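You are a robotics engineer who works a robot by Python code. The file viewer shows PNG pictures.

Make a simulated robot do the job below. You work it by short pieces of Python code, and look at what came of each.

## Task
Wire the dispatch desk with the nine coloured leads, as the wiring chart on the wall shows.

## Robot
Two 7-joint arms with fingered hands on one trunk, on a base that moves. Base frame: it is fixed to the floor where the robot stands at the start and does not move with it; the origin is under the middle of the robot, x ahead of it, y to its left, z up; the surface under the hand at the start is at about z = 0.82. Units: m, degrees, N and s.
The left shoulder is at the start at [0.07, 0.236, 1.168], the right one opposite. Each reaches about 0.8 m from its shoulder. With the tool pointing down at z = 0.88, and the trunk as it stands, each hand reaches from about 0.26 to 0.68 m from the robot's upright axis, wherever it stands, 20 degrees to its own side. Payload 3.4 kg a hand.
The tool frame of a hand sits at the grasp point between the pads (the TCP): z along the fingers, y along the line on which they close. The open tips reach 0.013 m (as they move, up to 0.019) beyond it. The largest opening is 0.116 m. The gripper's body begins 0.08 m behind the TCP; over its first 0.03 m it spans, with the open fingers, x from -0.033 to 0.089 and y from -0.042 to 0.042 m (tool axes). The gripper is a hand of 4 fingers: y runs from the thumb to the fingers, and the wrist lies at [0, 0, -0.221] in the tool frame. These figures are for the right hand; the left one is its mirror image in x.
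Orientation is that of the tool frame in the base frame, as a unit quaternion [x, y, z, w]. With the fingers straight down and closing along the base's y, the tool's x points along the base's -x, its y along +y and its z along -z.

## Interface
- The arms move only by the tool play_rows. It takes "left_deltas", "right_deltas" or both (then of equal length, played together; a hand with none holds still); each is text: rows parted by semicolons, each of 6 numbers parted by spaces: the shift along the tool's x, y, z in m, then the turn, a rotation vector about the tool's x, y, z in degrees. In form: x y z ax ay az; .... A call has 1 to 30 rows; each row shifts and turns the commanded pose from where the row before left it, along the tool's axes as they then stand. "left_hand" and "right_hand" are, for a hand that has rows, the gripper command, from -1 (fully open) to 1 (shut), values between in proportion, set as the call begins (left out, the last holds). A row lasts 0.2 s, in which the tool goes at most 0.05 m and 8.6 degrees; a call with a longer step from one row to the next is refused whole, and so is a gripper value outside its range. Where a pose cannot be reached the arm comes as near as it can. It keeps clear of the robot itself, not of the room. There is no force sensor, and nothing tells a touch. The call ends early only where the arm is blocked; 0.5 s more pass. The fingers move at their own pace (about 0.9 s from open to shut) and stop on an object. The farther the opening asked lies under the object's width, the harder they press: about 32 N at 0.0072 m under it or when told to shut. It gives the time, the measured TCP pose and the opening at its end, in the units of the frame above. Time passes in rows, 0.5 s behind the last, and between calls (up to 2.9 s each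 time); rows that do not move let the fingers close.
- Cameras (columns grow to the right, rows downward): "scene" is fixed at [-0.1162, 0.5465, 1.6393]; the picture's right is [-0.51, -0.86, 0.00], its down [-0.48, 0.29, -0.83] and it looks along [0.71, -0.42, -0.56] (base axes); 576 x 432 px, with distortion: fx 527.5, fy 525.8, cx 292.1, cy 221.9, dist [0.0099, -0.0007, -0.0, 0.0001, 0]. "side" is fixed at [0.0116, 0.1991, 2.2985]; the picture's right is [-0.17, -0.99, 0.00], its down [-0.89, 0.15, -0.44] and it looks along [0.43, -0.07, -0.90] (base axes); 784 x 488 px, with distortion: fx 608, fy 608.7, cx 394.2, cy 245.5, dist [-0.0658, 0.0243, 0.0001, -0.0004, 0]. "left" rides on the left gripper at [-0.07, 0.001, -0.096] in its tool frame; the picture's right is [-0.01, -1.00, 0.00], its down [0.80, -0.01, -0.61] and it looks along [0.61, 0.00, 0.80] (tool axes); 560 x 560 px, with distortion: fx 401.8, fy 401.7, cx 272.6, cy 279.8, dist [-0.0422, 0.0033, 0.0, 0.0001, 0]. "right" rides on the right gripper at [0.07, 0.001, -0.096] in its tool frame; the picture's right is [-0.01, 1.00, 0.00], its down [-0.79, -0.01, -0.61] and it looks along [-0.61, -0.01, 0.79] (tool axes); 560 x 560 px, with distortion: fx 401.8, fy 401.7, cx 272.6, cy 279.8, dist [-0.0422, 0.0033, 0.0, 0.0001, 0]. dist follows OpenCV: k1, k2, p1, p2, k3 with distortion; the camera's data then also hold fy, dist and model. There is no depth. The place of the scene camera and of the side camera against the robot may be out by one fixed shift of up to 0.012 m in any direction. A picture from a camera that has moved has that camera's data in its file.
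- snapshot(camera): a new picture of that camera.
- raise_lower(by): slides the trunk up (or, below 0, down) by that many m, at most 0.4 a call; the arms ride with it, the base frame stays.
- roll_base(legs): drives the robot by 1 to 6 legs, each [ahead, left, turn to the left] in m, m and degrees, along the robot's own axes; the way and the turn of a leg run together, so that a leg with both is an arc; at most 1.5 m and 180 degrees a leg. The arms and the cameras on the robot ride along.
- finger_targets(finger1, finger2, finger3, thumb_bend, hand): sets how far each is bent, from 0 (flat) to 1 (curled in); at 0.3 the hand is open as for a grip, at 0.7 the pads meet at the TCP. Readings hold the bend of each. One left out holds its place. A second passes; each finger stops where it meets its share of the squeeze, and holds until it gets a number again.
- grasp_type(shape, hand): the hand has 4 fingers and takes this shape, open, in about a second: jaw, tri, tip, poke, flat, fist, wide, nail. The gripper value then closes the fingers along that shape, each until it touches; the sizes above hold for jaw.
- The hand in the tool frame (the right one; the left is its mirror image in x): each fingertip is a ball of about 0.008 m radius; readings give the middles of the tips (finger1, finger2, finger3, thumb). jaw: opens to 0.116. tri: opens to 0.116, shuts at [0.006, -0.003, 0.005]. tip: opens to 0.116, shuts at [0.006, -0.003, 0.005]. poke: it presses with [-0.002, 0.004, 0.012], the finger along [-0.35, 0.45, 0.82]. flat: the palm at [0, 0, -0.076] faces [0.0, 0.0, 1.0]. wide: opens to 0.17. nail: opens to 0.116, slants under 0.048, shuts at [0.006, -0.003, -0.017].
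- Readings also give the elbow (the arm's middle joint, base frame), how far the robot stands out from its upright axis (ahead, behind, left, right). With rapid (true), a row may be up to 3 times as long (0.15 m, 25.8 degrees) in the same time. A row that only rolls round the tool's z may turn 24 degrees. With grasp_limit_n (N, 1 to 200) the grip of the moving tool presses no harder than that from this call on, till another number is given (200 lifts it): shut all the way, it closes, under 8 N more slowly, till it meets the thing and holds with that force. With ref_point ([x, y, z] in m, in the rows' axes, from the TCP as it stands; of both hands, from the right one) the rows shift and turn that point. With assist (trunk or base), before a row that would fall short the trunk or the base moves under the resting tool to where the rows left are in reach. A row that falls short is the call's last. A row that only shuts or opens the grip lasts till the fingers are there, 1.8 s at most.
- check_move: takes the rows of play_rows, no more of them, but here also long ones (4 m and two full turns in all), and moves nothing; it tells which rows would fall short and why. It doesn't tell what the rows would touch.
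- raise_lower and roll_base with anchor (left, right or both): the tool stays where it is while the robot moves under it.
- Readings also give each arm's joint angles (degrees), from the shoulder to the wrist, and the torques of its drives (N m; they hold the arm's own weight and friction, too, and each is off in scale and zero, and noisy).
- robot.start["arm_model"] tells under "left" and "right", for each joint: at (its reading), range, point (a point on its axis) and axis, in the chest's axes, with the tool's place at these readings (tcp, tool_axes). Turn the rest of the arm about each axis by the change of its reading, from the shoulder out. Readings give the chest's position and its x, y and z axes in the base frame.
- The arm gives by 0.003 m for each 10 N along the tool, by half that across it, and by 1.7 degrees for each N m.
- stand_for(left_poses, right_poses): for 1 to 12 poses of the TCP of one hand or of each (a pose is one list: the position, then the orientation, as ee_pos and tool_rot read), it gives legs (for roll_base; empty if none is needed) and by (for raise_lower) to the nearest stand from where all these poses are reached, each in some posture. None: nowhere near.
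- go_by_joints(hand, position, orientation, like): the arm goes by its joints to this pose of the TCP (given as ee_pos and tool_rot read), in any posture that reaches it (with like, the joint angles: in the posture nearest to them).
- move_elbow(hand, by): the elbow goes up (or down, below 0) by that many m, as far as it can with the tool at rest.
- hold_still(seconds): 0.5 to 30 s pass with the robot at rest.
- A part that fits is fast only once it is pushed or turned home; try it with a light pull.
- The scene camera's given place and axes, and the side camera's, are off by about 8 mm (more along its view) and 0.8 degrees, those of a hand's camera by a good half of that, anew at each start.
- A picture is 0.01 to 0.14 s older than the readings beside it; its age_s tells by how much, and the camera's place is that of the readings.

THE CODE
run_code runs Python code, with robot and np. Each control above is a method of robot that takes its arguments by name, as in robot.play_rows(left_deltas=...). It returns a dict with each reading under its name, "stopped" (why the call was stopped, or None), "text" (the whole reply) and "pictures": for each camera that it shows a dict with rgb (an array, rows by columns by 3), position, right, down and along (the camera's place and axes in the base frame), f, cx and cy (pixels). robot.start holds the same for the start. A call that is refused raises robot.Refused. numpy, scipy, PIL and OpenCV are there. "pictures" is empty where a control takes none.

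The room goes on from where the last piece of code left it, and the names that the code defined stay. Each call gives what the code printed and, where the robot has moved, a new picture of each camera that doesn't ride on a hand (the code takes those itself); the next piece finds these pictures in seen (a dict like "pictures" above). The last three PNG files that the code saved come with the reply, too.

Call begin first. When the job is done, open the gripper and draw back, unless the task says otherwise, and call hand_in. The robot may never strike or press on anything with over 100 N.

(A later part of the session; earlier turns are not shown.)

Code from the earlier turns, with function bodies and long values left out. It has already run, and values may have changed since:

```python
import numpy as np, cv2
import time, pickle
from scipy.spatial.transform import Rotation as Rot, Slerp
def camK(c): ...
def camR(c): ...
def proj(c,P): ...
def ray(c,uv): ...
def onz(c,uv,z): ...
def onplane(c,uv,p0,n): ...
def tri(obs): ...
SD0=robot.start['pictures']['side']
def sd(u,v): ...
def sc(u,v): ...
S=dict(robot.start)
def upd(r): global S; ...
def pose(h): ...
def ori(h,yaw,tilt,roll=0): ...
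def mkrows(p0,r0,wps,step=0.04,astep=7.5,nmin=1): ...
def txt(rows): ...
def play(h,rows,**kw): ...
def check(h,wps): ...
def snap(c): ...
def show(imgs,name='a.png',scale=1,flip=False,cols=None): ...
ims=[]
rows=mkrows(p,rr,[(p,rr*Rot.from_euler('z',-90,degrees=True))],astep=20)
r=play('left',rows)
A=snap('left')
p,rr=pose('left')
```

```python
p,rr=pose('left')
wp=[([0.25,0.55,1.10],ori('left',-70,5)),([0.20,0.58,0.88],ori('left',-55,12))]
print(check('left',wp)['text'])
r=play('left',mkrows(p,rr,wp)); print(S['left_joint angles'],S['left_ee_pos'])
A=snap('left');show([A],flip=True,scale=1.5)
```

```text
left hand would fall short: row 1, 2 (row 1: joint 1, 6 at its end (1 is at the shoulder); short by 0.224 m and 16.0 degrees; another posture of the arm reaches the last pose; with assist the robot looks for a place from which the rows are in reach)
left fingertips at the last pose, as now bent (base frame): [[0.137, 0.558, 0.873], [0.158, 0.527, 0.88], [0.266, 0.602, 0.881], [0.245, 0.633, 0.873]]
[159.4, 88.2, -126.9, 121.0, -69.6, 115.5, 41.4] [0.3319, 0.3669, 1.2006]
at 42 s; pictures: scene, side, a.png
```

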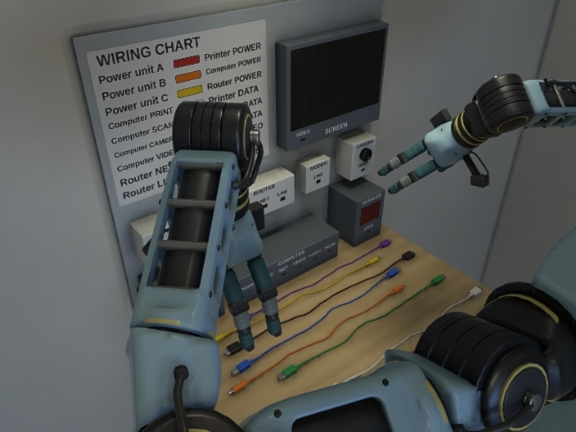

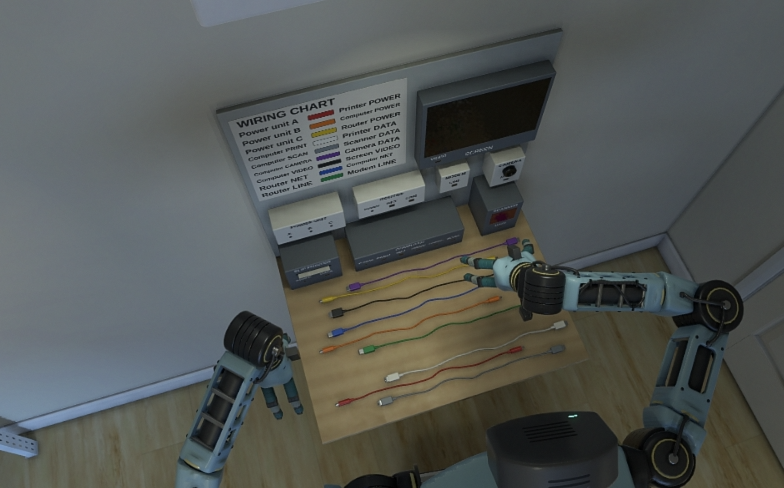

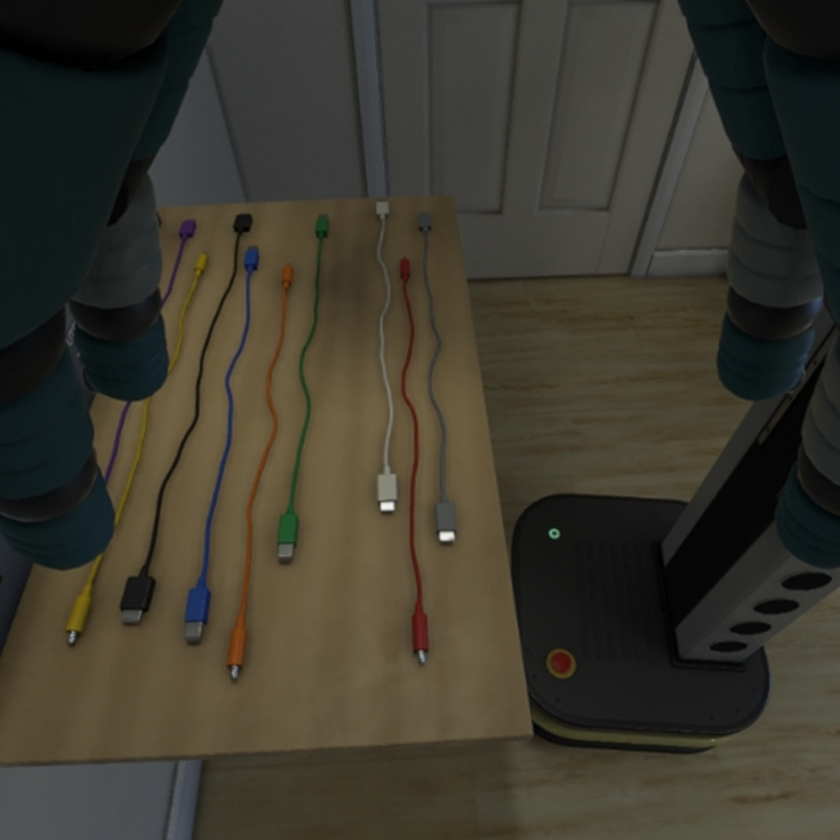

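```python
from scipy.optimize import least_squares
AM=robot.start['arm_model']
def _rm(a,t):
    K=np.array([[0,-a[2],a[1]],[a[2],0,-a[0]],[-a[1],a[0],0]]);return np.eye(3)+np.sin(t)*K+(1-np.cos(t))*K@K
AX={h:np.array(AM[h]['axis'])/np.linalg.norm(AM[h]['axis'],axis=1)[:,None] for h in AM}
PT={h:np.array(AM[h]['point']) for h in AM}; AT={h:np.array(AM[h]['at']) for h in AM}; RG={h:np.array(AM[h]['range']) for h in AM}
TA={h:Rot.from_matrix(np.array(AM[h]['tool_axes']).T).as_matrix() for h in AM}
def fk(h,q,full=False):
    R=np.eye(3);t=np.zeros(3);pts=[];axs=[]
    for i in range(7):
        pts.append(R@PT[h][i]+t);axs.append(R@AX[h][i])
        Ri=_rm(AX[h][i],np.radians(q[i]-AT[h][i])); t=t+R@(PT[h][i]-Ri@PT[h][i]); R=R@Ri
    p=R@np.array(AM[h]['tcp'])+t
    if full: return p,R@TA[h],np.array(pts),np.array(axs)
    return p,R@TA[h]
def chest(): return np.array(S['chest position']),np.array(S['chest axes']).T
def ik(h,p,R,q0,ch=None,iters=60,k0=0.3):
    cp,cR=ch if ch is not None else chest()
    pt=cR.T@(np.array(p)-cp);Rt=cR.T@R.as_matrix()
    q=np.array(q0,float);lo,hi=RG[h].T
    for it in range(iters):
        pp,RR,pts,axs=fk(h,q,True)
        e=np.r_[pt-pp,0.3*Rot.from_matrix(Rt@RR.T).as_rotvec()]
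        J=np.vstack([np.cross(axs,pp-pts).T,0.3*axs.T])
        Jp=J.T@np.linalg.inv(J@J.T+1e-4*np.eye(6))
        g=np.exp(-(q-lo)/15)-np.exp(-(hi-q)/15)
        dq=np.degrees(Jp@e)+(k0*20 if it<iters-8 else 0)*(np.eye(7)-Jp@J)@g
        dq*=min(1,15/np.abs(dq).max())
        q=np.clip(q+dq,lo,hi)
    pp,RR,pts,_=fk(h,q,True)
    err=np.linalg.norm(np.r_[pt-pp,0.3*Rot.from_matrix(Rt@RR.T).as_rotvec()])
    return q,err,float(np.min(np.minimum(q-lo,hi-q))),cR@pts[3]+cp
for h in ('left','right'):
    p,R=fk(h,S[h+'_joint angles']);cp,cR=chest();print(cR@p+cp,S[h+'_ee_pos'],np.degrees((Rot.from_matrix(cR@R).inv()*pose(h)[1]).magnitude()))
def CH(x,y,z,yaw=0): return np.array([x,y,z]),Rot.from_euler('z',yaw,degrees=True).as_matrix()
qr0=[70,30,-70,80,70,-70,-20]
for bx in (0,0.1,0.2):
  for cz in (1.25,1.40):
    print('base',bx,cz)
    for nm,P,yaw in [('compPOW',(0.63,0.16,0.85),7),('scan',(0.68,-0.2,0.85),7),('PUA',(0.66,0.34,1.02),7),('modem',(0.73,-0.07,1.02),7),('video',(0.73,-0.02,1.14),7),('purpL',(0.62,0.2,0.83),97),('greyL',(0.32,0.17,0.83),97),('purpR',(0.68,-0.22,0.83),-83),('greyR',(0.38,-0.27,0.83),-83)]:
        q,e,m,el=ik('right',P,ori('right',yaw,12),qr0,CH(bx,0,cz))
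        print('   ',nm,q.round(0),round(e,4),round(m),el.round(2))
```

```text
[0.3284 0.3663 1.2025] [0.3319, 0.3669, 1.2006] 0.18495662792184203
[ 0.4964 -0.0824  1.1819] [0.5003, -0.0822, 1.1804] 0.21287504795860607
base 0 1.25
    compPOW [ 67. -16. -90.  22.  62. -65. -45.] 0.1527 7 [ 0.3  -0.13  1.15]
    scan [ 71.  -2. -78.   2.  77. -60. -93.] 0.0201 0 [ 0.33 -0.2   1.17]
    PUA [ 84. -17. -84.  24.  65. -77. -33.] 0.3313 6 [ 0.32 -0.13  1.23]
    modem [ 85.  -5. -78.  20.  72. -77. -73.] 0.0571 18 [ 0.34 -0.19  1.23]
    video [ 96.  -9. -76.  20.  73. -87. -69.] 0.076 14 [ 0.33 -0.17  1.29]
    purpL [  65.  -16.  -85.   19.   76.  -65. -143.] 0.1817 7 [ 0.3  -0.14  1.14]
    greyL [ 58.  -8. -97.  76.  61. -70. -99.] 0.0 15 [ 0.29 -0.17  1.11]
    purpR [ 69.  -3. -79.   6.  61. -70.   6.] 0.0613 4 [ 0.32 -0.2   1.16]
    greyR [ 51.  58. -84. 113.  53. -83.  53.] 0.0 31 [ 0.2  -0.45  1.15]
base 0 1.4
    compPOW [ 53. -16. -98.  21.  59. -53. -40.] 0.1894 7 [ 0.27 -0.14  1.24]
    scan [ 56.  10. -91.  25.  78. -44. -78.] 0.0866 23 [ 0.29 -0.26  1.25]
    PUA [ 69. -16. -91.  23.  59. -68. -31.] 0.356 7 [ 0.3  -0.13  1.31]
    modem [ 71.  -4. -83.  20.  70. -63. -71.] 0.0831 18 [ 0.32 -0.19  1.32]
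    video [ 82.  -9. -80.  20.  70. -74. -68.] 0.0732 14 [ 0.33 -0.17  1.37]
    purpL [  50.  -16.  -90.   17.   72.  -53. -141.] 0.2349 7 [ 0.26 -0.14  1.24]
    greyL [  38.  -21.  -95.   35.   54.  -51. -121.] 0.0 2 [ 0.22 -0.11  1.21]
    purpR [ 55.   8. -86.  24.  60. -59.  19.] 0.1227 22 [ 0.29 -0.25  1.25]
    greyR [ 37.  43. -84.  84.  41. -66.  48.] 0.0 49 [ 0.2  -0.4   1.22]
base 0.1 1.25
    compPOW [ 66. -23. -85.   2.  62. -62. -53.] 0.2119 0 [ 0.39 -0.1   1.16]
    scan [ 64.  34. -83.  71.  65. -66. -57.] 0.0 49 [ 0.39 -0.37  1.15]
    PUA [ 87. -23. -81.   2.  66. -80. -37.] 0.4212 0 [ 0.41 -0.1   1.24]
    modem [ 85.  10. -84.  53.  76. -82. -54.] 0.0 33 [ 0.44 -0.26  1.23]
    video [ 99.  -4. -83.  33.  84. -91. -59.] 0.0 19 [ 0.43 -0.19  1.3 ]
    purpL [  64.  -23.  -87.    8.   79.  -64. -146.] 0.1621 0 [ 0.38 -0.1   1.15]
    greyL [  52.   -7. -101.   91.   51.  -75.  -83.] 0.0 16 [ 0.37 -0.17  1.08]
    purpR [ 64.  18. -81.  48.  60. -79.  26.] 0.0 36 [ 0.41 -0.3   1.14]
    greyR [ 42.  68. -86. 131.  43. -83.  63.] 0.0 13 [ 0.25 -0.48  1.16]
base 0.1 1.4
    compPOW [ 49. -23. -97.   2.  58. -49. -44.] 0.2117 0 [ 0.35 -0.1   1.24]
    scan [ 52.  11. -81.  26.  68. -46. -77.] 0.0 24 [ 0.39 -0.26  1.24]
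    PUA [ 68. -23. -89.   2.  57. -70. -35.] 0.4437 0 [ 0.39 -0.1   1.31]
    modem [ 70.   2. -83.  36.  67. -67. -61.] 0.0 25 [ 0.43 -0.22  1.31]
    video [ 83.  -1. -84.  41.  74. -79. -55.] 0.0 22 [ 0.44 -0.21  1.37]
    purpL [  47.  -23.  -93.    2.   75.  -51. -148.] 0.2099 0 [ 0.34 -0.1   1.24]
    greyL [  31.  -12.  -99.   59.   37.  -58. -101.] 0.0 11 [ 0.3  -0.15  1.17]
    purpR [ 52.   3. -83.  17.  58. -58.  17.] 0.0447 15 [ 0.39 -0.22  1.24]
    greyR [ 28.  52. -87. 102.  30. -67.  62.] 0.0 42 [ 0.26 -0.44  1.23]
base 0.2 1.25
    compPOW [ 62. -17. -93.  56.  52. -76. -18.] 0.0 6 [ 0.49 -0.13  1.13]
    scan [ 59.  49. -85. 101.  57. -68. -40.] 0.0 43 [ 0.44 -0.43  1.15]
    PUA [103. -23. -76.   2.  76. -75. -65.] 0.4241 0 [ 0.5  -0.11  1.31]
    modem [ 86.  27. -88.  90.  77. -84. -33.] 0.0 31 [ 0.52 -0.33  1.23]
    video [104.  16. -90.  80.  92. -90. -33.] 0.0 25 [ 0.53 -0.29  1.32]
    purpL [  61.  -23.  -91.   34.   72.  -66. -126.] 0.0305 0 [ 0.48 -0.1   1.13]
    greyL [  40.  -10. -105.   99.   38.  -83.  -73.] 0.0 13 [ 0.43 -0.16  1.04]
    purpR [ 60.  38. -85.  87.  58. -84.  45.] 0.0 31 [ 0.47 -0.38  1.14]
    greyR [ 29.  76. -92. 144.  26. -83.  74.] 0.0078 0 [ 0.31 -0.5   1.17]
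base 0.2 1.4
    compPOW [ 43. -23. -92.   2.  47. -48. -40.] 0.2288 0 [ 0.43 -0.1   1.22]
    scan [ 46.  35. -87.  73.  49. -51. -45.] 0.0 58 [ 0.44 -0.37  1.23]
    PUA [ 64. -23. -90.  10.  55. -73. -26.] 0.4235 0 [ 0.48 -0.1   1.3 ]
    modem [ 67.  23. -88.  81.  60. -73. -35.] 0.0 42 [ 0.51 -0.32  1.3 ]
    video [ 83.  17. -89.  83.  73. -82. -30.] 0.0 33 [ 0.53 -0.29  1.37]
    purpL [  44.  -23. -100.   10.   75.  -48. -140.] 0.1547 0 [ 0.43 -0.1   1.22]
    greyL [  20.  -10. -102.   69.   22.  -63.  -90.] 0.0 13 [ 0.35 -0.16  1.15]
    purpR [ 45.  21. -82.  52.  48. -65.  36.] 0.0 44 [ 0.46 -0.31  1.22]
    greyR [ 18.  58. -92. 112.  17. -67.  74.] 0.0 32 [ 0.32 -0.45  1.24]
at 42 s; pictures: none, as the robot has not moved
```

```python
QN={'right':[55,35,-85,80,55,-65,-30],'left':[55,35,-85,80,-55,65,-30]}
print(S['left_joint angles'])
def quat(R): return [float(x) for x in R.as_quat()]
p,rr=pose('left')
q,e,m,el=ik('left',[0.15,0.62,0.95],ori('left',-45,12),[55,55,-85,90,-55,65,60]);print(q,e,m,el)
r=upd(robot.go_by_joints(hand='left',position=[0.15,0.62,0.95],orientation=quat(ori('left',-45,12)),like=[float(x) for x in q]))
print(S['left_joint angles'],S['left_ee_pos'])
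def go(h,wps,step=0.04,astep=7.5,**kw):
    c=check(h,wps)
    if 'every row is in reach' not in c['text']:
        raise RuntimeError(c['text'])
    p,r=pose(h)
    return play(h,mkrows(p,r,wps,step,astep),**kw)
go('left',[([0.15,0.60,0.78],ori('left',-45,12))])
A=snap('left');show([A],flip=True,scale=1.5)
```

```text
[159.4, 88.2, -126.9, 121.0, -69.6, 115.5, 41.4]
[ 56.0988 128.6186 -98.2741  96.2542 -54.5483  54.2236  -4.3978] 3.2401893178132803e-16 18.381396436166682 [-0.0562  0.4677  1.336 ]
[53.9, 128.9, -97.5, 96.4, -52.6, 53.6, -5.6] [0.15, 0.6213, 0.9499]
at 46 s; pictures: scene, side, a.png
```

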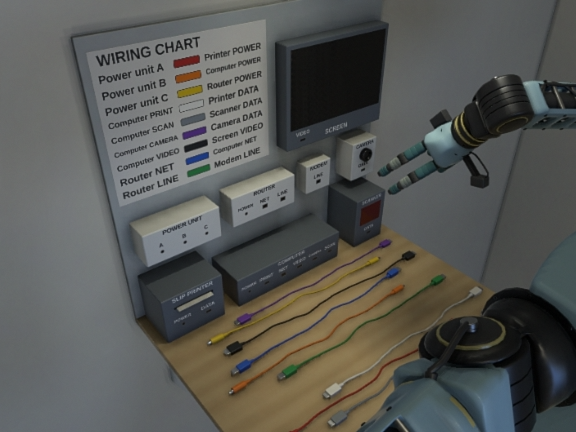

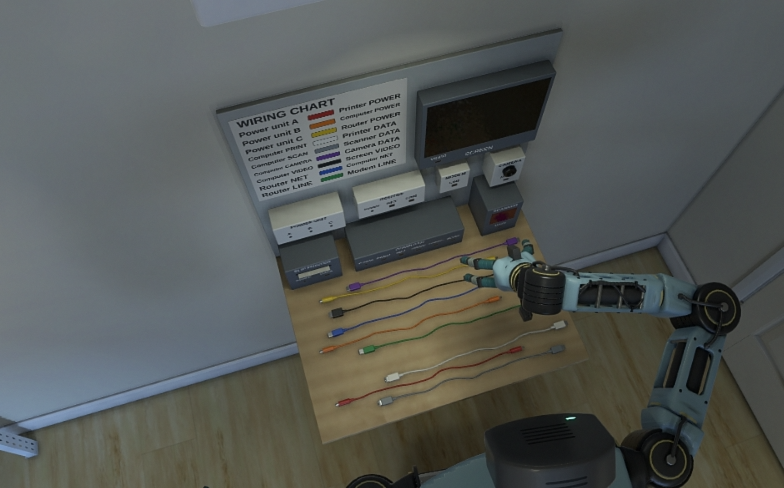

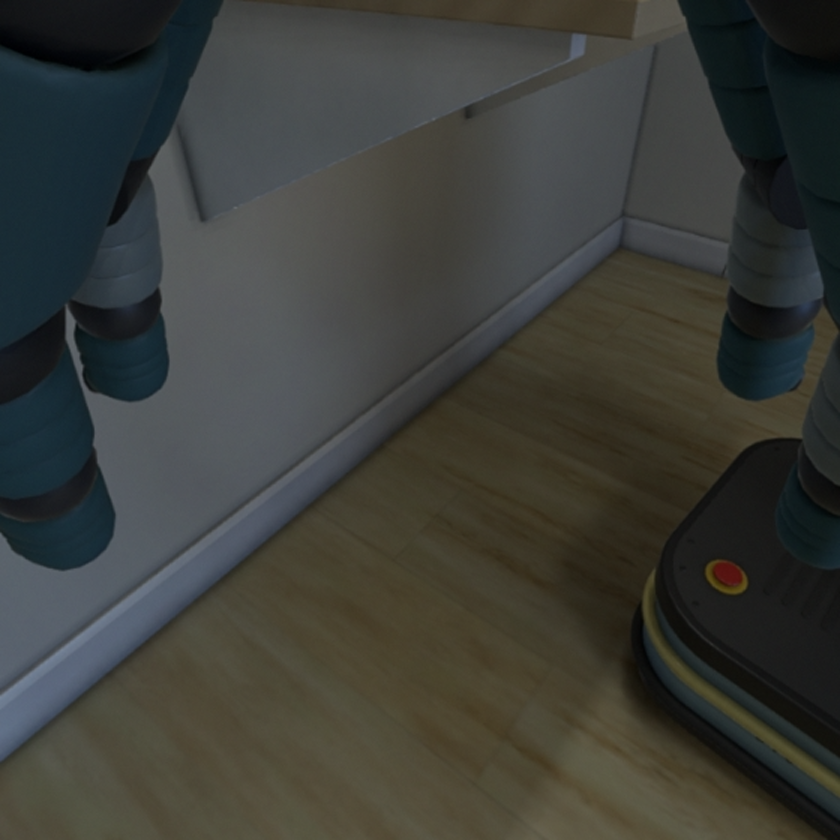

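```python
go('left',[([0.12,0.60,0.85],ori('left',-90,35))])
A=snap('left')
im=A['rgb'].copy()
for x in (-0.1,0,0.1,0.2,0.3):
    for z in (0.6,0.7,0.8,0.9,1.0,1.1):
        u=proj(A,[x,0.06,z]); cv2.circle(im,(int(u[0]),int(u[1])),2,(255,0,0) if x==0 else (255,255,0),-1)
show([im],flip=True,scale=1.5)
```

```text
at 48 s; pictures: scene, side, a.png
```

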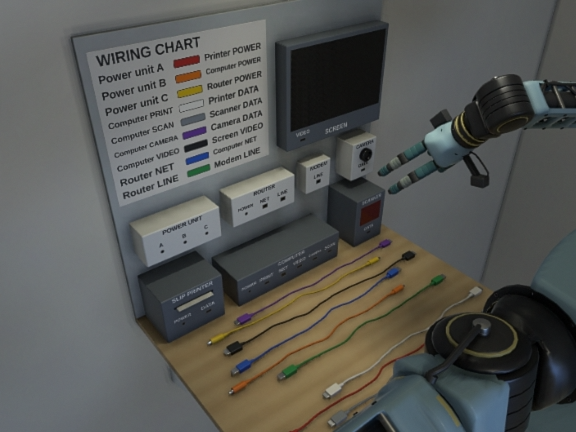

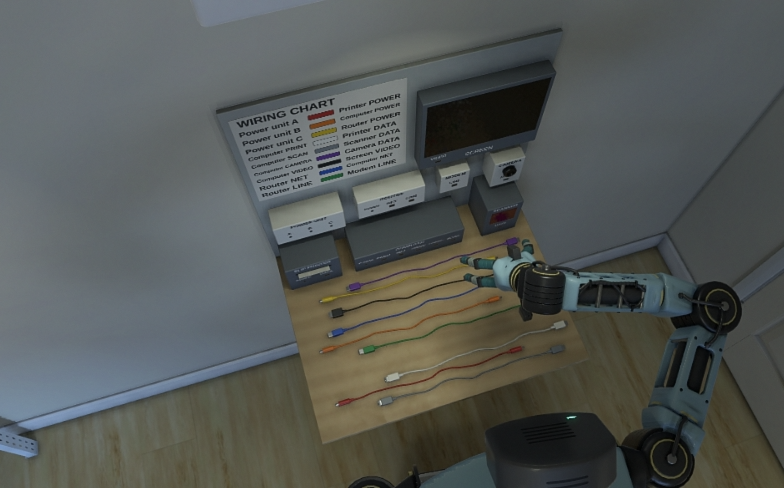

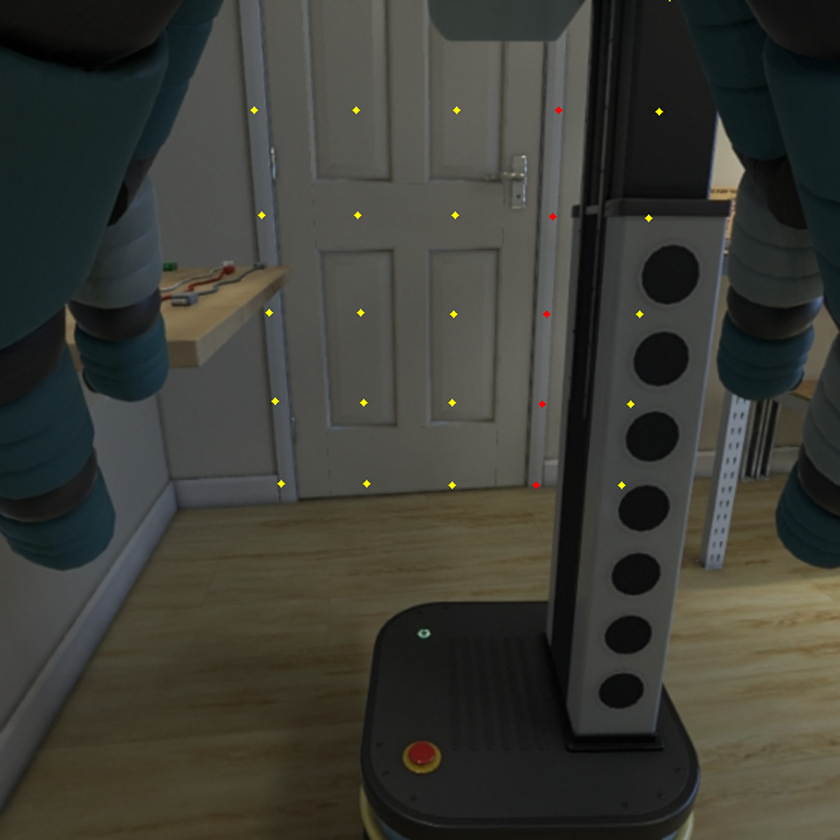

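```python
go('left',[([0.15,0.58,1.02],ori('left',-60,25))])
go('left',[([0.36,0.36,1.02],ori('left',0,25))])
print(S['left_joint angles'],S['left_elbow'])
go('right',[([0.38,-0.24,1.02],ori('right',0,25))])
print(S['right_joint angles'],S['right_elbow'])
PSI=7.15
def D2W(P):
    return Rot.from_euler('z',PSI,degrees=True).apply(np.array(P,float))
def W2D(P):
    return Rot.from_euler('z',-PSI,degrees=True).apply(np.array(P,float))
def base_to(u,v,yaw=0,**kw):
    x,y,hd=S['robot x, y, heading']
    d=D2W([u,v,0])-[x,y,0]; d=Rot.from_euler('z',-hd,degrees=True).apply(d)
    dy=PSI+yaw-hd
    legs=[[float(d[0]),float(d[1]),0.]]
    if abs(dy)>1.0: legs.append([0.,0.,float(dy)])
    return upd(robot.roll_base(legs=legs,**kw))
r=base_to(0.18,-0.045); print(r['text'])
show([snap('left'),snap('right')],flip=True,scale=1.4)
```

```text
Traceback (most recent call last):
  File "code11", line 3, in <module>
    go('left',[([0.36,0.36,1.02],ori('left',0,25))])
    ~~^^^^^^^^^^^^^^^^^^^^^^^^^^^^^^^^^^^^^^^^^^^^^^
  File "code9", line 12, in go
    raise RuntimeError(c['text'])
RuntimeError: left hand would fall short: row 1 (row 1: joint 2, 4 at its end (1 is at the shoulder); short by 0.031 m and 6.0 degrees; the last pose is in reach with the trunk moved by 0.05 m; with assist the robot looks for a place from which the rows are in reach)
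left fingertips at the last pose, as now bent (base frame): [[0.344, 0.292, 1.008], [0.378, 0.292, 1.024], [0.378, 0.424, 1.024], [0.344, 0.424, 1.007]]
at 50 s; pictures: scene, side
```

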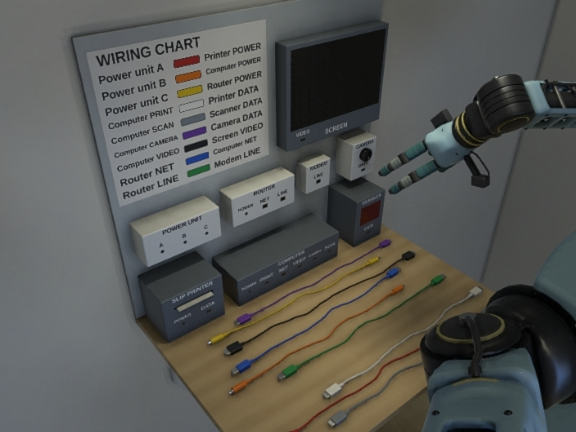

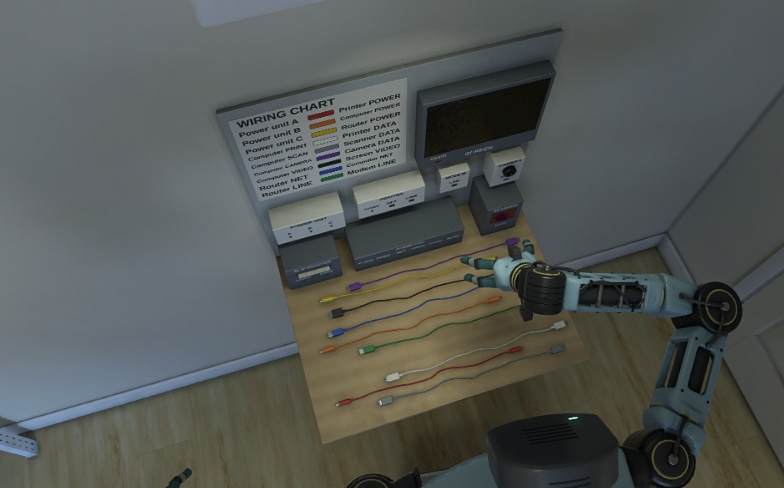

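```python
go('left',[([0.32,0.52,1.0],ori('left',-30,18)),([0.42,0.34,1.0],ori('left',0,15))])
print(S['left_joint angles'],S['left_elbow'])
go('right',[([0.42,-0.24,1.0],ori('right',0,15))])
print(S['right_joint angles'],S['right_elbow'])
PSI=7.15
def D2W(P):
    return Rot.from_euler('z',PSI,degrees=True).apply(np.array(P,float))
def W2D(P):
    return Rot.from_euler('z',-PSI,degrees=True).apply(np.array(P,float))
def base_to(u,v,yaw=0,**kw):
    x,y,hd=S['robot x, y, heading']
    d=D2W([u,v,0])-[x,y,0]; d=Rot.from_euler('z',-hd,degrees=True).apply(d)
    dy=PSI+yaw-hd
    legs=[[float(d[0]),float(d[1]),0.]]
    if abs(dy)>1.0: legs.append([0.,0.,float(dy)])
    return upd(robot.roll_base(legs=legs,**kw))
r=base_to(0.16,-0.045); print(r['text'])
show([snap('left'),snap('right')],flip=True,scale=1.4)
```

```text
[26.7, 86.6, -32.8, 127.3, -105.7, 75.2, 130.5] [0.1072, 0.5072, 1.2361]
[79.9, 71.7, -87.0, 130.9, 70.2, -79.8, -29.3] [0.1834, -0.4881, 1.2308]
clock: 56.9
left_ee_pos: [0.5381, 0.3614, 1.0011]
left_tool_rot: [0.99, 0.058, 0.13, -0.004]
left_gripper_width: 0.1158
left_shape: jaw
left_bend: [0.3, 0.3, 0.3, 0.3]
left_fingertips: [[-0.0187, 0.065, 0.0052], [0.0189, 0.0664, 0.0043], [0.0191, -0.0664, 0.0047], [-0.0185, -0.0655, 0.005]]
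left_joint angles: [26.7, 86.6, -32.9, 127.2, -105.7, 75.1, 130.3]
left_joint torques: [4.43, 7.65, 5.85, 0.73, -0.01, -0.29, -0.01]
left_elbow: [0.2089, 0.493, 1.2369]
right_ee_pos: [0.6074, -0.2136, 1.0013]
right_tool_rot: [-0.061, 0.99, 0.006, 0.128]
right_gripper_width: 0.1148
right_shape: jaw
right_bend: [0.3, 0.3, 0.3, 0.31]
right_fingertips: [[0.019, 0.0657, 0.0038], [-0.0189, 0.0665, 0.0053], [-0.0192, -0.0659, 0.0045], [0.0184, -0.0661, 0.0036]]
right_joint angles: [79.9, 71.7, -87.0, 131.0, 70.1, -79.7, -29.3]
right_joint torques: [10.71, 2.5, 3.56, -0.36, -0.17, 0.16, 0.19]
right_elbow: [0.4034, -0.4868, 1.2331]
trunk travel left (down, up): [-0.759, 0.181]
robot x, y, heading: [0.1564, -0.0221, 7.0]
stands out: [0.45, 0.263, 0.576, 0.55]
chest position: [0.1662, -0.024, 1.2533]
chest axes: [[0.9928, 0.1198, -0.0023], [-0.1198, 0.9928, -0.0006], [0.0022, 0.0009, 1.0]]
at 57 s; pictures: scene, side, a.png
```

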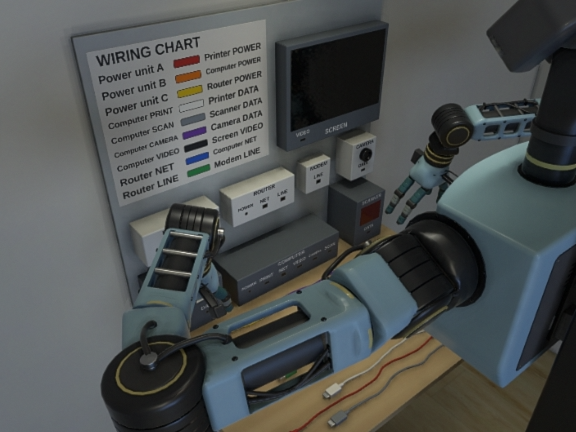

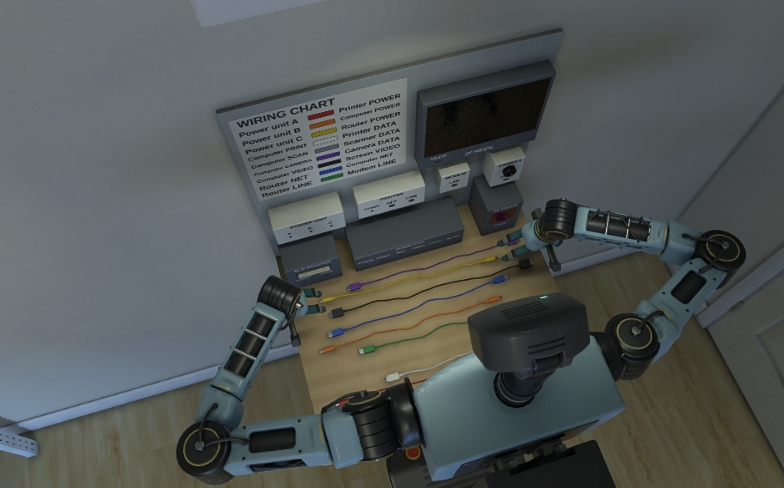

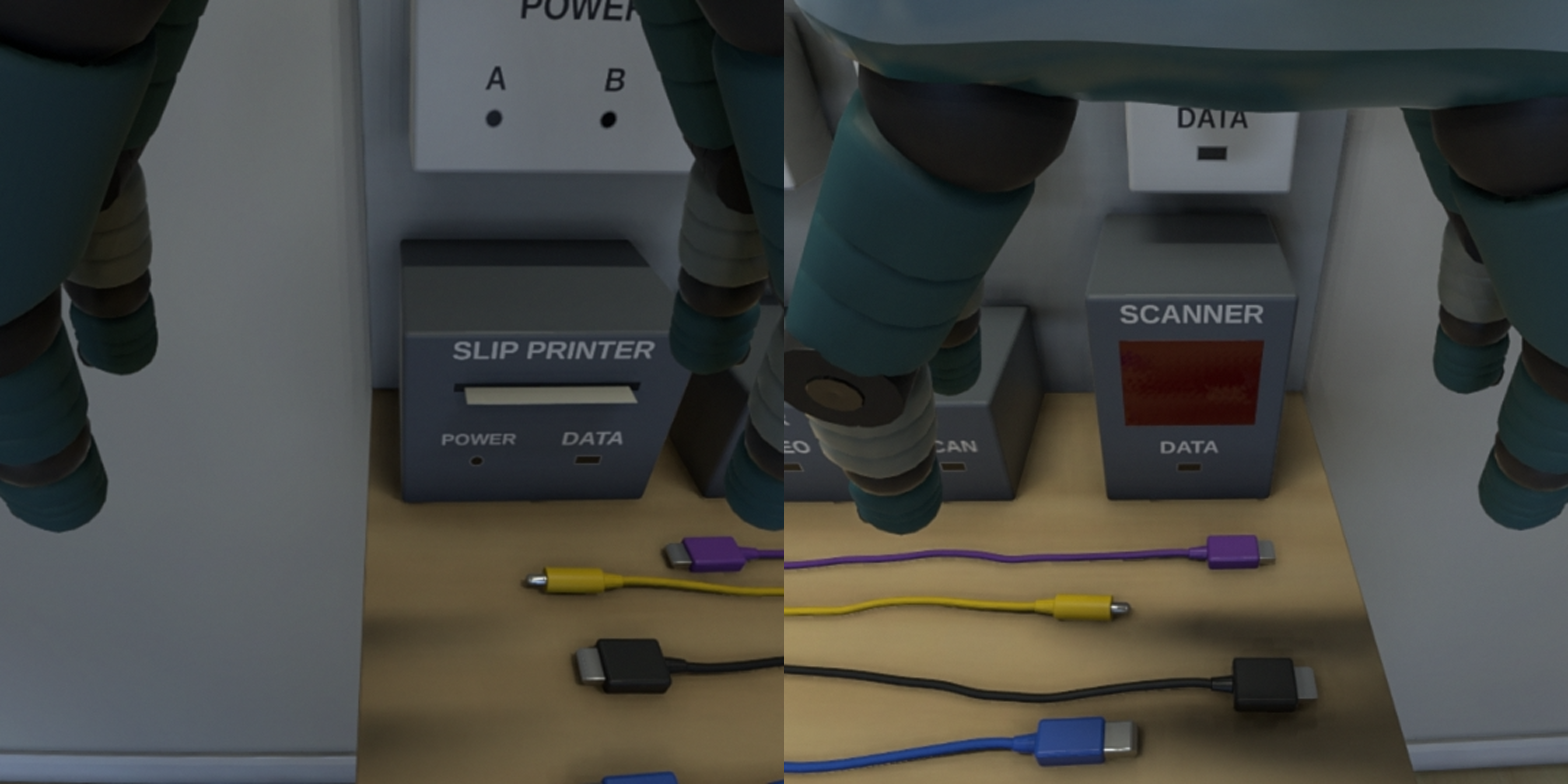

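```python
def DP(h,u,v,z,yaw=0,tilt=12,roll=0): return (D2W([u,v,z]),ori(h,PSI+yaw,tilt,roll))
def shot(h):
    c=dict(snap(h)); c['hand']=h; c['ee']=np.array(S[h+'_ee_pos']); c['q']=np.array(S[h+'_joint angles']); c['rot']=np.array(S[h+'_tool_rot']); c['base']=np.array(S['robot x, y, heading']); c['chest']=np.array(S['chest position']);c['tips']=np.array(S[h+'_fingertips'])
    return c
SURV=[]
for h in ('right','left'):
    upd(robot.finger_targets(finger1=0,finger2=0,finger3=0,thumb_bend=0,hand=h))
posesR=[(0.62,-0.30,0.89,0,15,0),(0.60,-0.30,0.90,25,25,0),(0.62,-0.22,0.89,-15,25,0),(0.62,-0.15,0.88,0,12,0),(0.60,-0.15,0.92,25,30,10),(0.62,-0.08,0.88,0,20,0),(0.58,-0.10,0.95,-20,25,-12),
(0.60,-0.10,1.02,0,30,0),(0.66,-0.08,1.04,0,15,0),(0.65,-0.14,1.05,20,25,0),(0.67,-0.18,1.04,0,15,0),(0.64,-0.20,1.06,-20,30,10),(0.66,-0.29,1.04,0,15,0),(0.63,-0.28,1.05,25,35,-10),
(0.62,-0.22,1.12,10,40,0),(0.67,-0.12,1.15,0,20,0),(0.64,-0.15,1.16,20,35,0),(0.58,-0.18,1.03,0,35,0),(0.56,-0.25,0.98,20,20,0)]
for ps in posesR:
    try:
        tp=DP('right',*ps); go('right',[tp]); c=shot('right'); SURV.append(c)
        print(ps,(c['ee']-tp[0]).round(4),np.degrees((tp[1].inv()*pose('right')[1]).as_rotvec()).round(2),c['q'])
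    except RuntimeError as e: print(ps,str(e)[:200])
show(SURV,flip=True,cols=5,scale=0.7)
```

```text
(0.62, -0.3, 0.89, 0, 15, 0) [ 0.0023  0.0002 -0.0016] [0.24 0.28 0.07] [ 68.3  63.  -92.6 112.9  58.8 -65.5 -32.8]
(0.6, -0.3, 0.9, 25, 25, 0) [-0.0009 -0.0003  0.0004] [ 0.09 -0.62  0.21] [ 65.7  76.3 -94.2 123.1  54.5 -47.8 -56.8]
(0.62, -0.22, 0.89, -15, 25, 0) [ 0.0004  0.0015 -0.0006] [-0.29  0.14 -0.39] [ 65.1  48.6 -93.  117.4  39.6 -78.2   1.2]
(0.62, -0.15, 0.88, 0, 12, 0) [ 0.0001 -0.001   0.002 ] [0.52 0.19 0.07] [ 66.9  36.4 -90.7 104.8  56.6 -77.6 -17.7]
(0.6, -0.15, 0.92, 25, 30, 10) [ 0.0009 -0.0019 -0.0012] [-0.35 -0.22  0.25] [ 64.1  57.4 -90.6 124.4  47.8 -52.  -35.7]
(0.62, -0.08, 0.88, 0, 20, 0) [-0.0004  0.002  -0.0006] [ 0.52  0.18 -0.16] [ 63.2  24.  -90.6 102.   43.6 -81.2  -8.1]
(0.58, -0.1, 0.95, -20, 25, -12) [-0.0022 -0.0007 -0.001 ] [-0.67 -0.23  0.03] [  70.    17.3  -91.1  108.6   49.  -108.1   15.3]
(0.6, -0.1, 1.02, 0, 30, 0) [ 0.0028 -0.0009  0.0014] [ 0.2  -0.07  0.21] [ 79.3  32.3 -88.  124.7  50.3 -93.    0.8]
(0.66, -0.08, 1.04, 0, 15, 0) [-0.0009  0.0015 -0.0003] [ 0.08  0.5  -0.14] [ 82.6  22.7 -81.6  97.8  69.8 -92.2 -17.1]
(0.65, -0.14, 1.05, 20, 25, 0) [-0.0008 -0.0011  0.0003] [ 0.23 -0.51  0.05] [ 80.3  44.3 -80.4 118.2  64.6 -80.4 -36.5]
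(0.67, -0.18, 1.04, 0, 15, 0) [ 0.0001  0.0003 -0.0012] [-0.28  0.37 -0.33] [ 80.9  40.5 -79.2 105.2  71.5 -89.5 -27.5]
(0.64, -0.2, 1.06, -20, 30, 10) [0.0006 0.0008 0.0002] [ 0.03 -0.29  0.32] [ 78.1  51.6 -79.1 127.9  54.  -88.7   6.9]
(0.66, -0.29, 1.04, 0, 15, 0) [-0.0016 -0.0012  0.0011] [ 0.1   0.27 -0.15] [ 79.3  60.1 -76.3 111.7  75.1 -86.6 -39.9]
(0.63, -0.28, 1.05, 25, 35, -10) [0.0004 0.0006 0.    ] [ 0.26 -0.31  0.07] [ 73.5  77.8 -77.6 135.5  56.6 -65.6 -54.7]
(0.62, -0.22, 1.12, 10, 40, 0) [ 0.0014  0.0004 -0.0014] [-0.05  0.52  0.07] [ 80.2  66.4 -71.4 139.1  59.8 -80.2 -27.6]
(0.67, -0.12, 1.15, 0, 20, 0) [-0.0004  0.0009  0.0002] [ 0.17  0.05 -0.21] [  90.1   28.3  -71.4  101.3   74.3 -101.7  -21.8]
(0.64, -0.15, 1.16, 20, 35, 0) [-0.0013 -0.0006  0.0004] [-0.02 -0.34  0.22] [ 85.5  49.1 -67.9 126.3  69.5 -86.5 -35.7]
(0.58, -0.18, 1.03, 0, 35, 0) [ 0.0018  0.0002 -0.0012] [-0.25 -0.24 -0.35] [ 70.2  53.  -81.8 141.2  41.3 -91.3  -5.7]
(0.56, -0.25, 0.98, 20, 20, 0) [-0.0007 -0.0027  0.0005] [ 0.   -0.02  0.15] [ 67.7  73.2 -81.3 137.   62.  -71.7 -43.6]
at 85 s; pictures: scene, side, a.png
```

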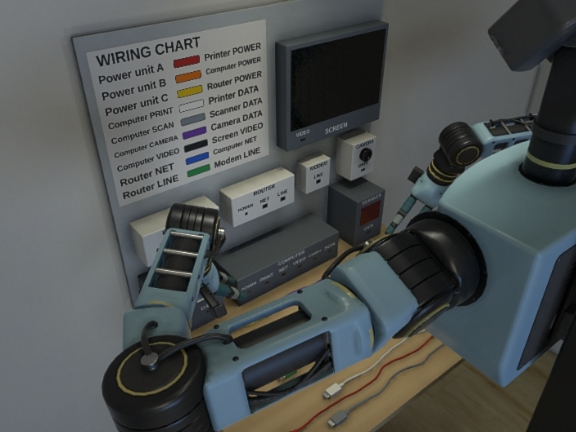

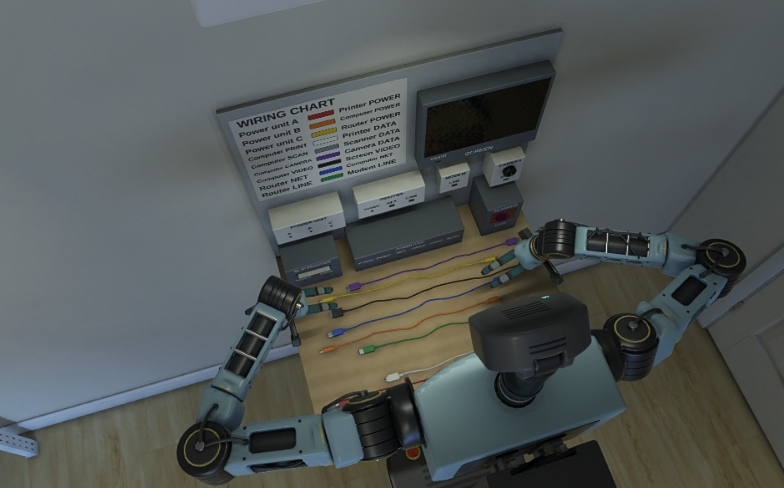

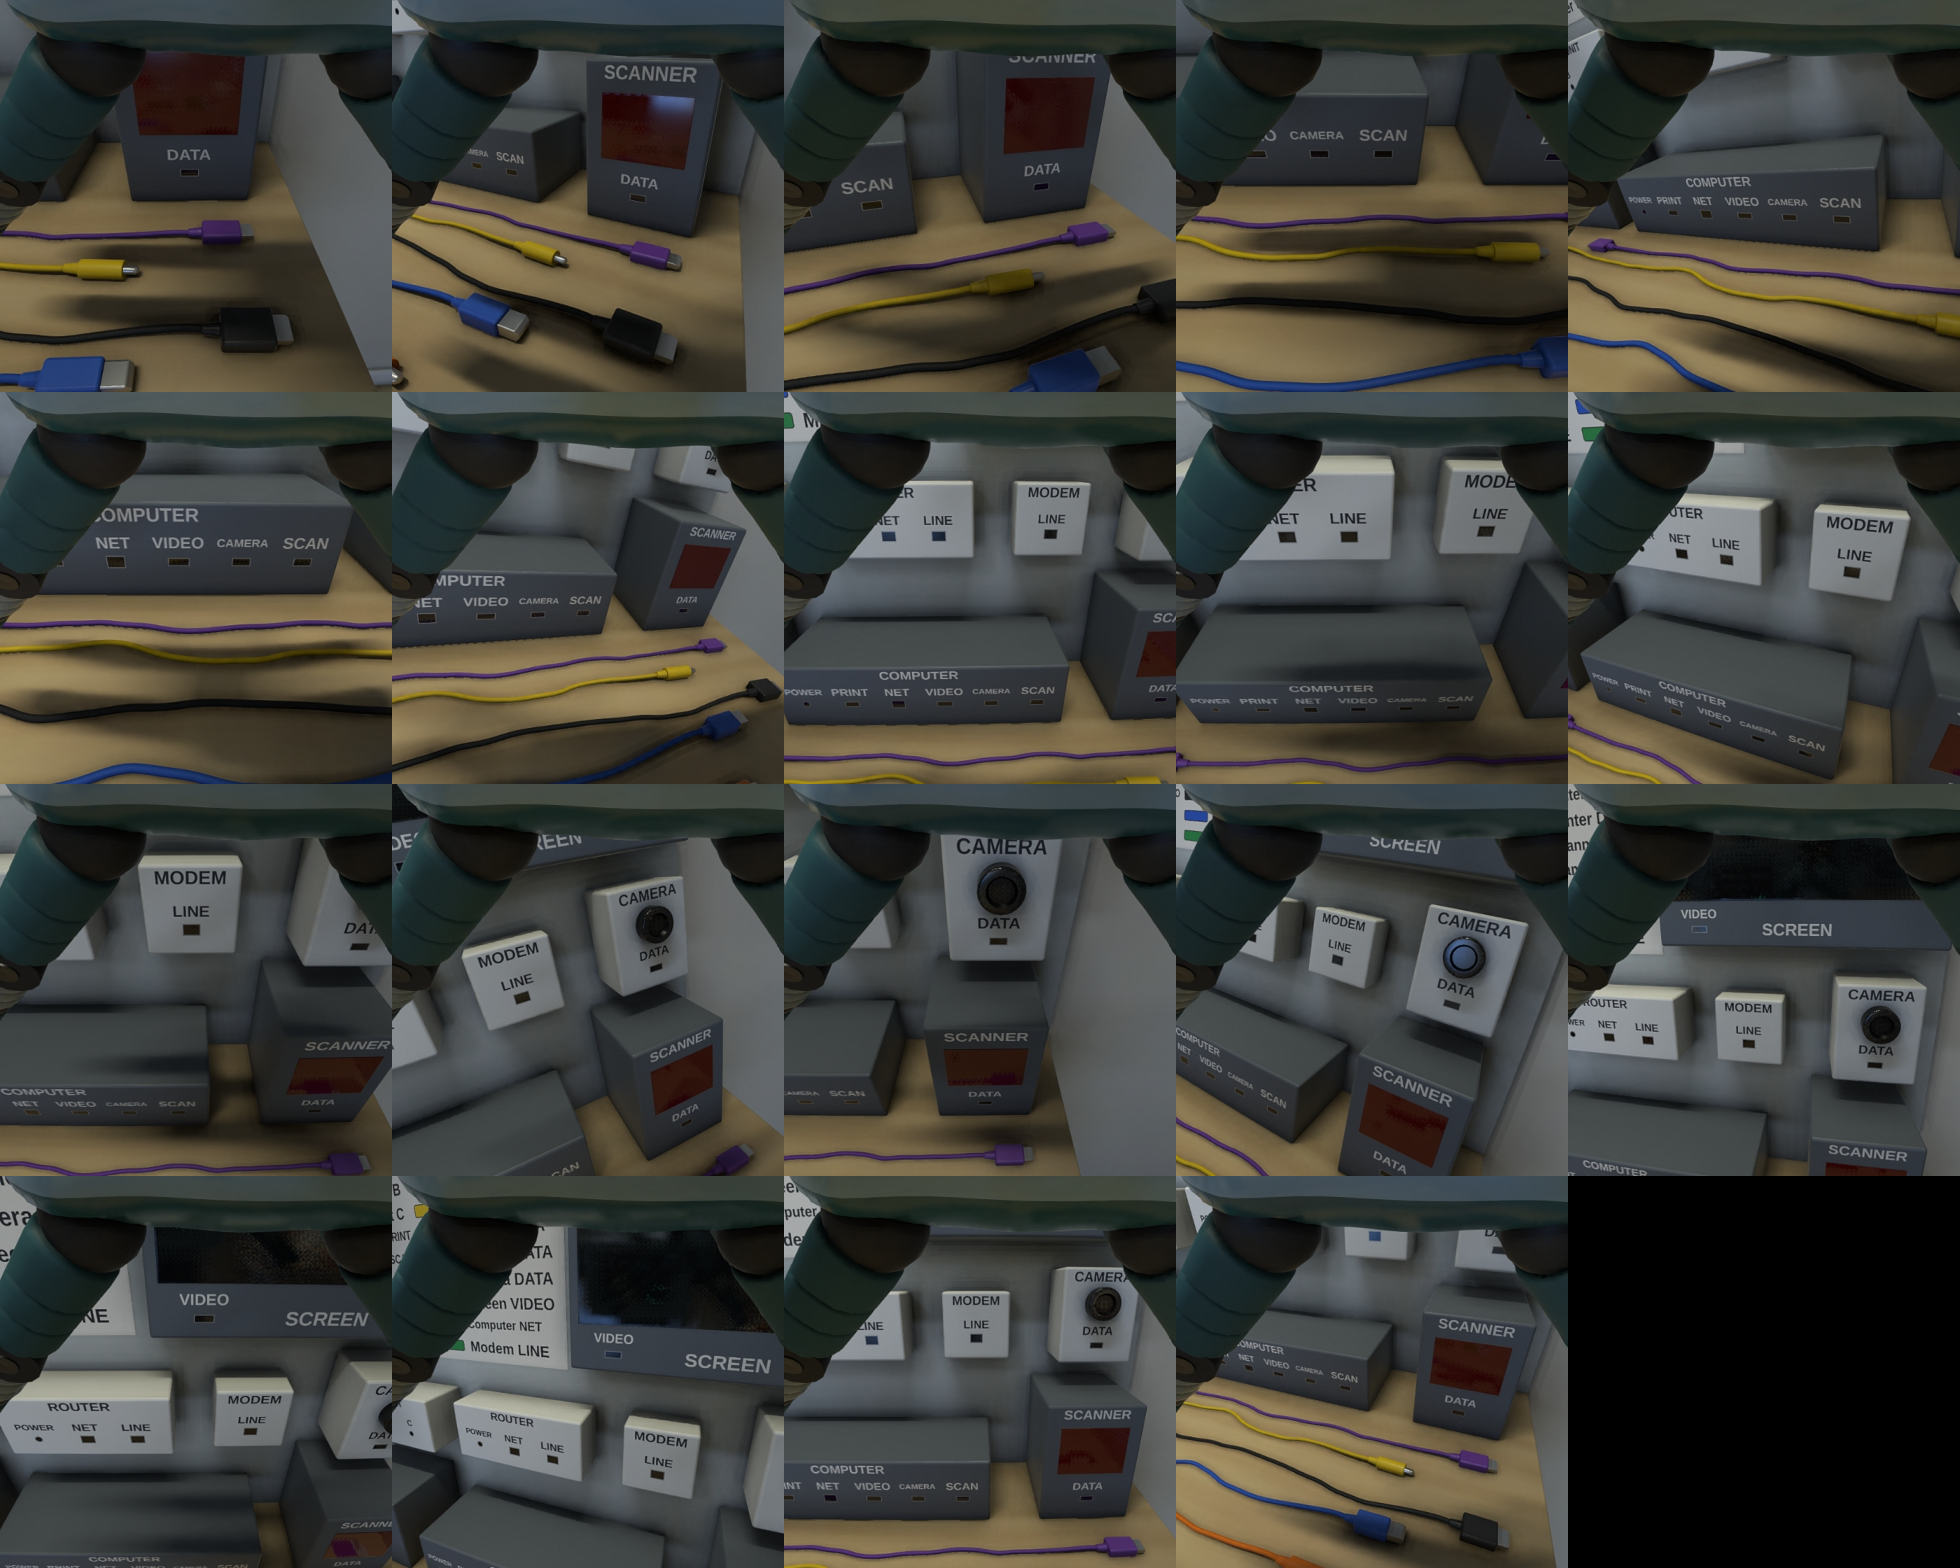

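```python
print(onz(SD0,(30,455),0),onz(SD0,(0,430),0))
def RELP(h,x,y,z,yaw,tilt):
    bx,by,hd=S['robot x, y, heading']
    return (Rot.from_euler('z',hd,degrees=True).apply([x,y,z])+[bx,by,0],ori(h,hd+yaw,tilt))
upd(robot.grasp_type(shape='jaw',hand='left'))
go('left',[RELP('left',0.30,0.50,1.0,-30,10),RELP('left',0.20,0.52,1.0,-45,5)],left_hand=0.6)
print(S['left_joint angles'],S['stands out'])
r=base_to(0.17,0.27); print(S['robot x, y, heading'],S['chest position'],W2D(S['right_ee_pos']))
posesL=[(0.62,0.0,0.89,0,15,0),(0.60,0.0,0.91,25,25,0),(0.62,0.07,0.89,-15,25,0),(0.62,0.10,0.88,0,12,0),(0.60,0.14,0.92,25,30,10),(0.62,0.19,0.88,0,20,0),(0.60,0.22,0.90,-15,25,-8),(0.62,0.24,0.89,10,15,0),
(0.60,0.22,1.02,0,30,0),(0.66,0.24,1.04,0,15,0),(0.65,0.17,1.05,20,25,0),(0.66,0.16,1.04,0,15,0),(0.64,0.12,1.06,-20,30,10),(0.67,0.04,1.04,0,15,0),(0.63,0.02,1.05,25,35,-10),(0.67,-0.02,1.04,0,15,0),
(0.62,0.04,1.12,10,35,0),(0.58,0.1,1.03,0,30,0),(0.56,0.05,0.98,20,20,0)]
n0=len(SURV)
for ps in posesL:
    try:
        tp=DP('right',*ps); go('right',[tp]); c=shot('right'); SURV.append(c)
        print(ps,(c['ee']-tp[0]).round(4),np.degrees((tp[1].inv()*pose('right')[1]).as_rotvec()).round(2),c['q'])
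    except RuntimeError as e: print(ps,str(e)[:200])
show(SURV[n0:],flip=True,cols=5,scale=0.7)
pickle.dump(SURV,open('surv.pkl','wb'))
```

```text
[0.498 1.476 0.   ] [0.6083 1.5972 0.    ]
[41.8, 138.7, -78.7, 124.3, -64.8, 50.1, 24.1] [0.457, 0.263, 0.606, 0.551]
[0.1415, 0.2811, 7.2] [0.144, 0.2836, 1.2524] [0.5773 0.0579 0.9812]
(0.62, 0.0, 0.89, 0, 15, 0) [-0.0003 -0.0013 -0.0008] [-0.07 -0.21  0.1 ] [ 62.1  67.3 -87.4 117.5  56.2 -65.8 -33. ]
(0.6, 0.0, 0.91, 25, 25, 0) [ 0.0018 -0.0005  0.0012] [-0.02 -0.   -0.07] [ 60.5  80.3 -88.  126.8  55.7 -49.4 -58.6]
(0.62, 0.07, 0.89, -15, 25, 0) [-0.0021  0.0028  0.0009] [-0.03  0.35 -0.33] [ 57.1  53.  -86.9 121.5  35.8 -79.6  -0.8]
(0.62, 0.1, 0.88, 0, 12, 0) [ 0.0011 -0.0022 -0.0009] [ 0.2  -0.19  0.09] [ 61.   48.7 -85.4 113.   54.1 -76.8 -22.6]
(0.6, 0.14, 0.92, 25, 30, 10) [ 0.0006 -0.0002 -0.0002] [-0.29 -0.15  0.01] [ 57.6  62.2 -84.9 128.7  46.7 -53.2 -37.9]
(0.62, 0.19, 0.88, 0, 20, 0) [-0.      0.0004 -0.001 ] [ 0.19  0.05 -0.1 ] [ 57.3  32.9 -85.3 111.1  40.  -83.4 -10.9]
(0.6, 0.22, 0.9, -15, 25, -8) [ 0.0013 -0.0012  0.0003] [ 0.06 -0.14  0.16] [  58.5   18.1  -87.7  106.3   35.6 -103.     7.7]
(0.62, 0.24, 0.89, 10, 15, 0) [ 0.0007 -0.      0.0002] [-0.18 -0.02 -0.  ] [ 59.7  24.4 -84.  103.8  47.7 -84.  -21.4]
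(0.6, 0.22, 1.02, 0, 30, 0) [-0.0019  0.0022  0.001 ] [-0.1   0.14  0.05] [  67.7   28.2  -78.4  126.9   43.8 -102.8   -1.8]
(0.66, 0.24, 1.04, 0, 15, 0) [ 0.0008 -0.0011 -0.0005] [ 0.46  0.07 -0.08] [  72.5   19.3  -70.3  100.5   60.7 -102.2  -17.5]
(0.65, 0.17, 1.05, 20, 25, 0) [-0.0011 -0.0001  0.0006] [-0.11 -0.2  -0.07] [ 68.   42.4 -66.8 121.8  60.  -89.7 -38. ]
(0.66, 0.16, 1.04, 0, 15, 0) [-0.001   0.0006 -0.0003] [0.03 0.26 0.21] [  69.8   34.3  -66.7  109.9   63.5 -100.7  -22.8]
(0.64, 0.12, 1.06, -20, 30, 10) [ 0.0015 -0.0024 -0.0003] [-0.22 -0.03  0.17] [ 64.5  47.4 -65.  130.7  48.9 -98.1   4.4]
(0.67, 0.04, 1.04, 0, 15, 0) [-0.      0.0011 -0.0002] [ 0.09 -0.08 -0.38] [ 66.7  54.6 -62.4 113.5  68.6 -93.8 -37.5]
(0.63, 0.02, 1.05, 25, 35, -10) [-0.0001 -0.0002  0.0009] [ 0.57  0.06 -0.14] [ 57.5  81.1 -61.7 139.2  56.3 -66.9 -55.9]
(0.67, -0.02, 1.04, 0, 15, 0) [ 0.0002  0.0022 -0.0022] [-0.78  0.44  0.32] [ 63.9  64.2 -59.3 112.5  72.6 -89.4 -46.2]
(0.62, 0.04, 1.12, 10, 35, 0) [ 0.0013 -0.0011 -0.0003] [ 0.49  0.12 -0.25] [ 65.1  74.9 -52.1 140.   68.5 -82.5 -38.1]
(0.58, 0.1, 1.03, 0, 30, 0) [-0.001   0.0008 -0.0005] [-0.17 -0.19 -0.28] [ 61.9  58.3 -68.9 144.   49.1 -94.1 -12. ]
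(0.56, 0.05, 0.98, 20, 20, 0) [-0.001  -0.0014 -0.0003] [-0.34 -0.22 -0.04] [ 56.3  77.2 -69.2 141.6  61.9 -73.2 -44.5]
at 118 s; pictures: scene, side, a.png
```

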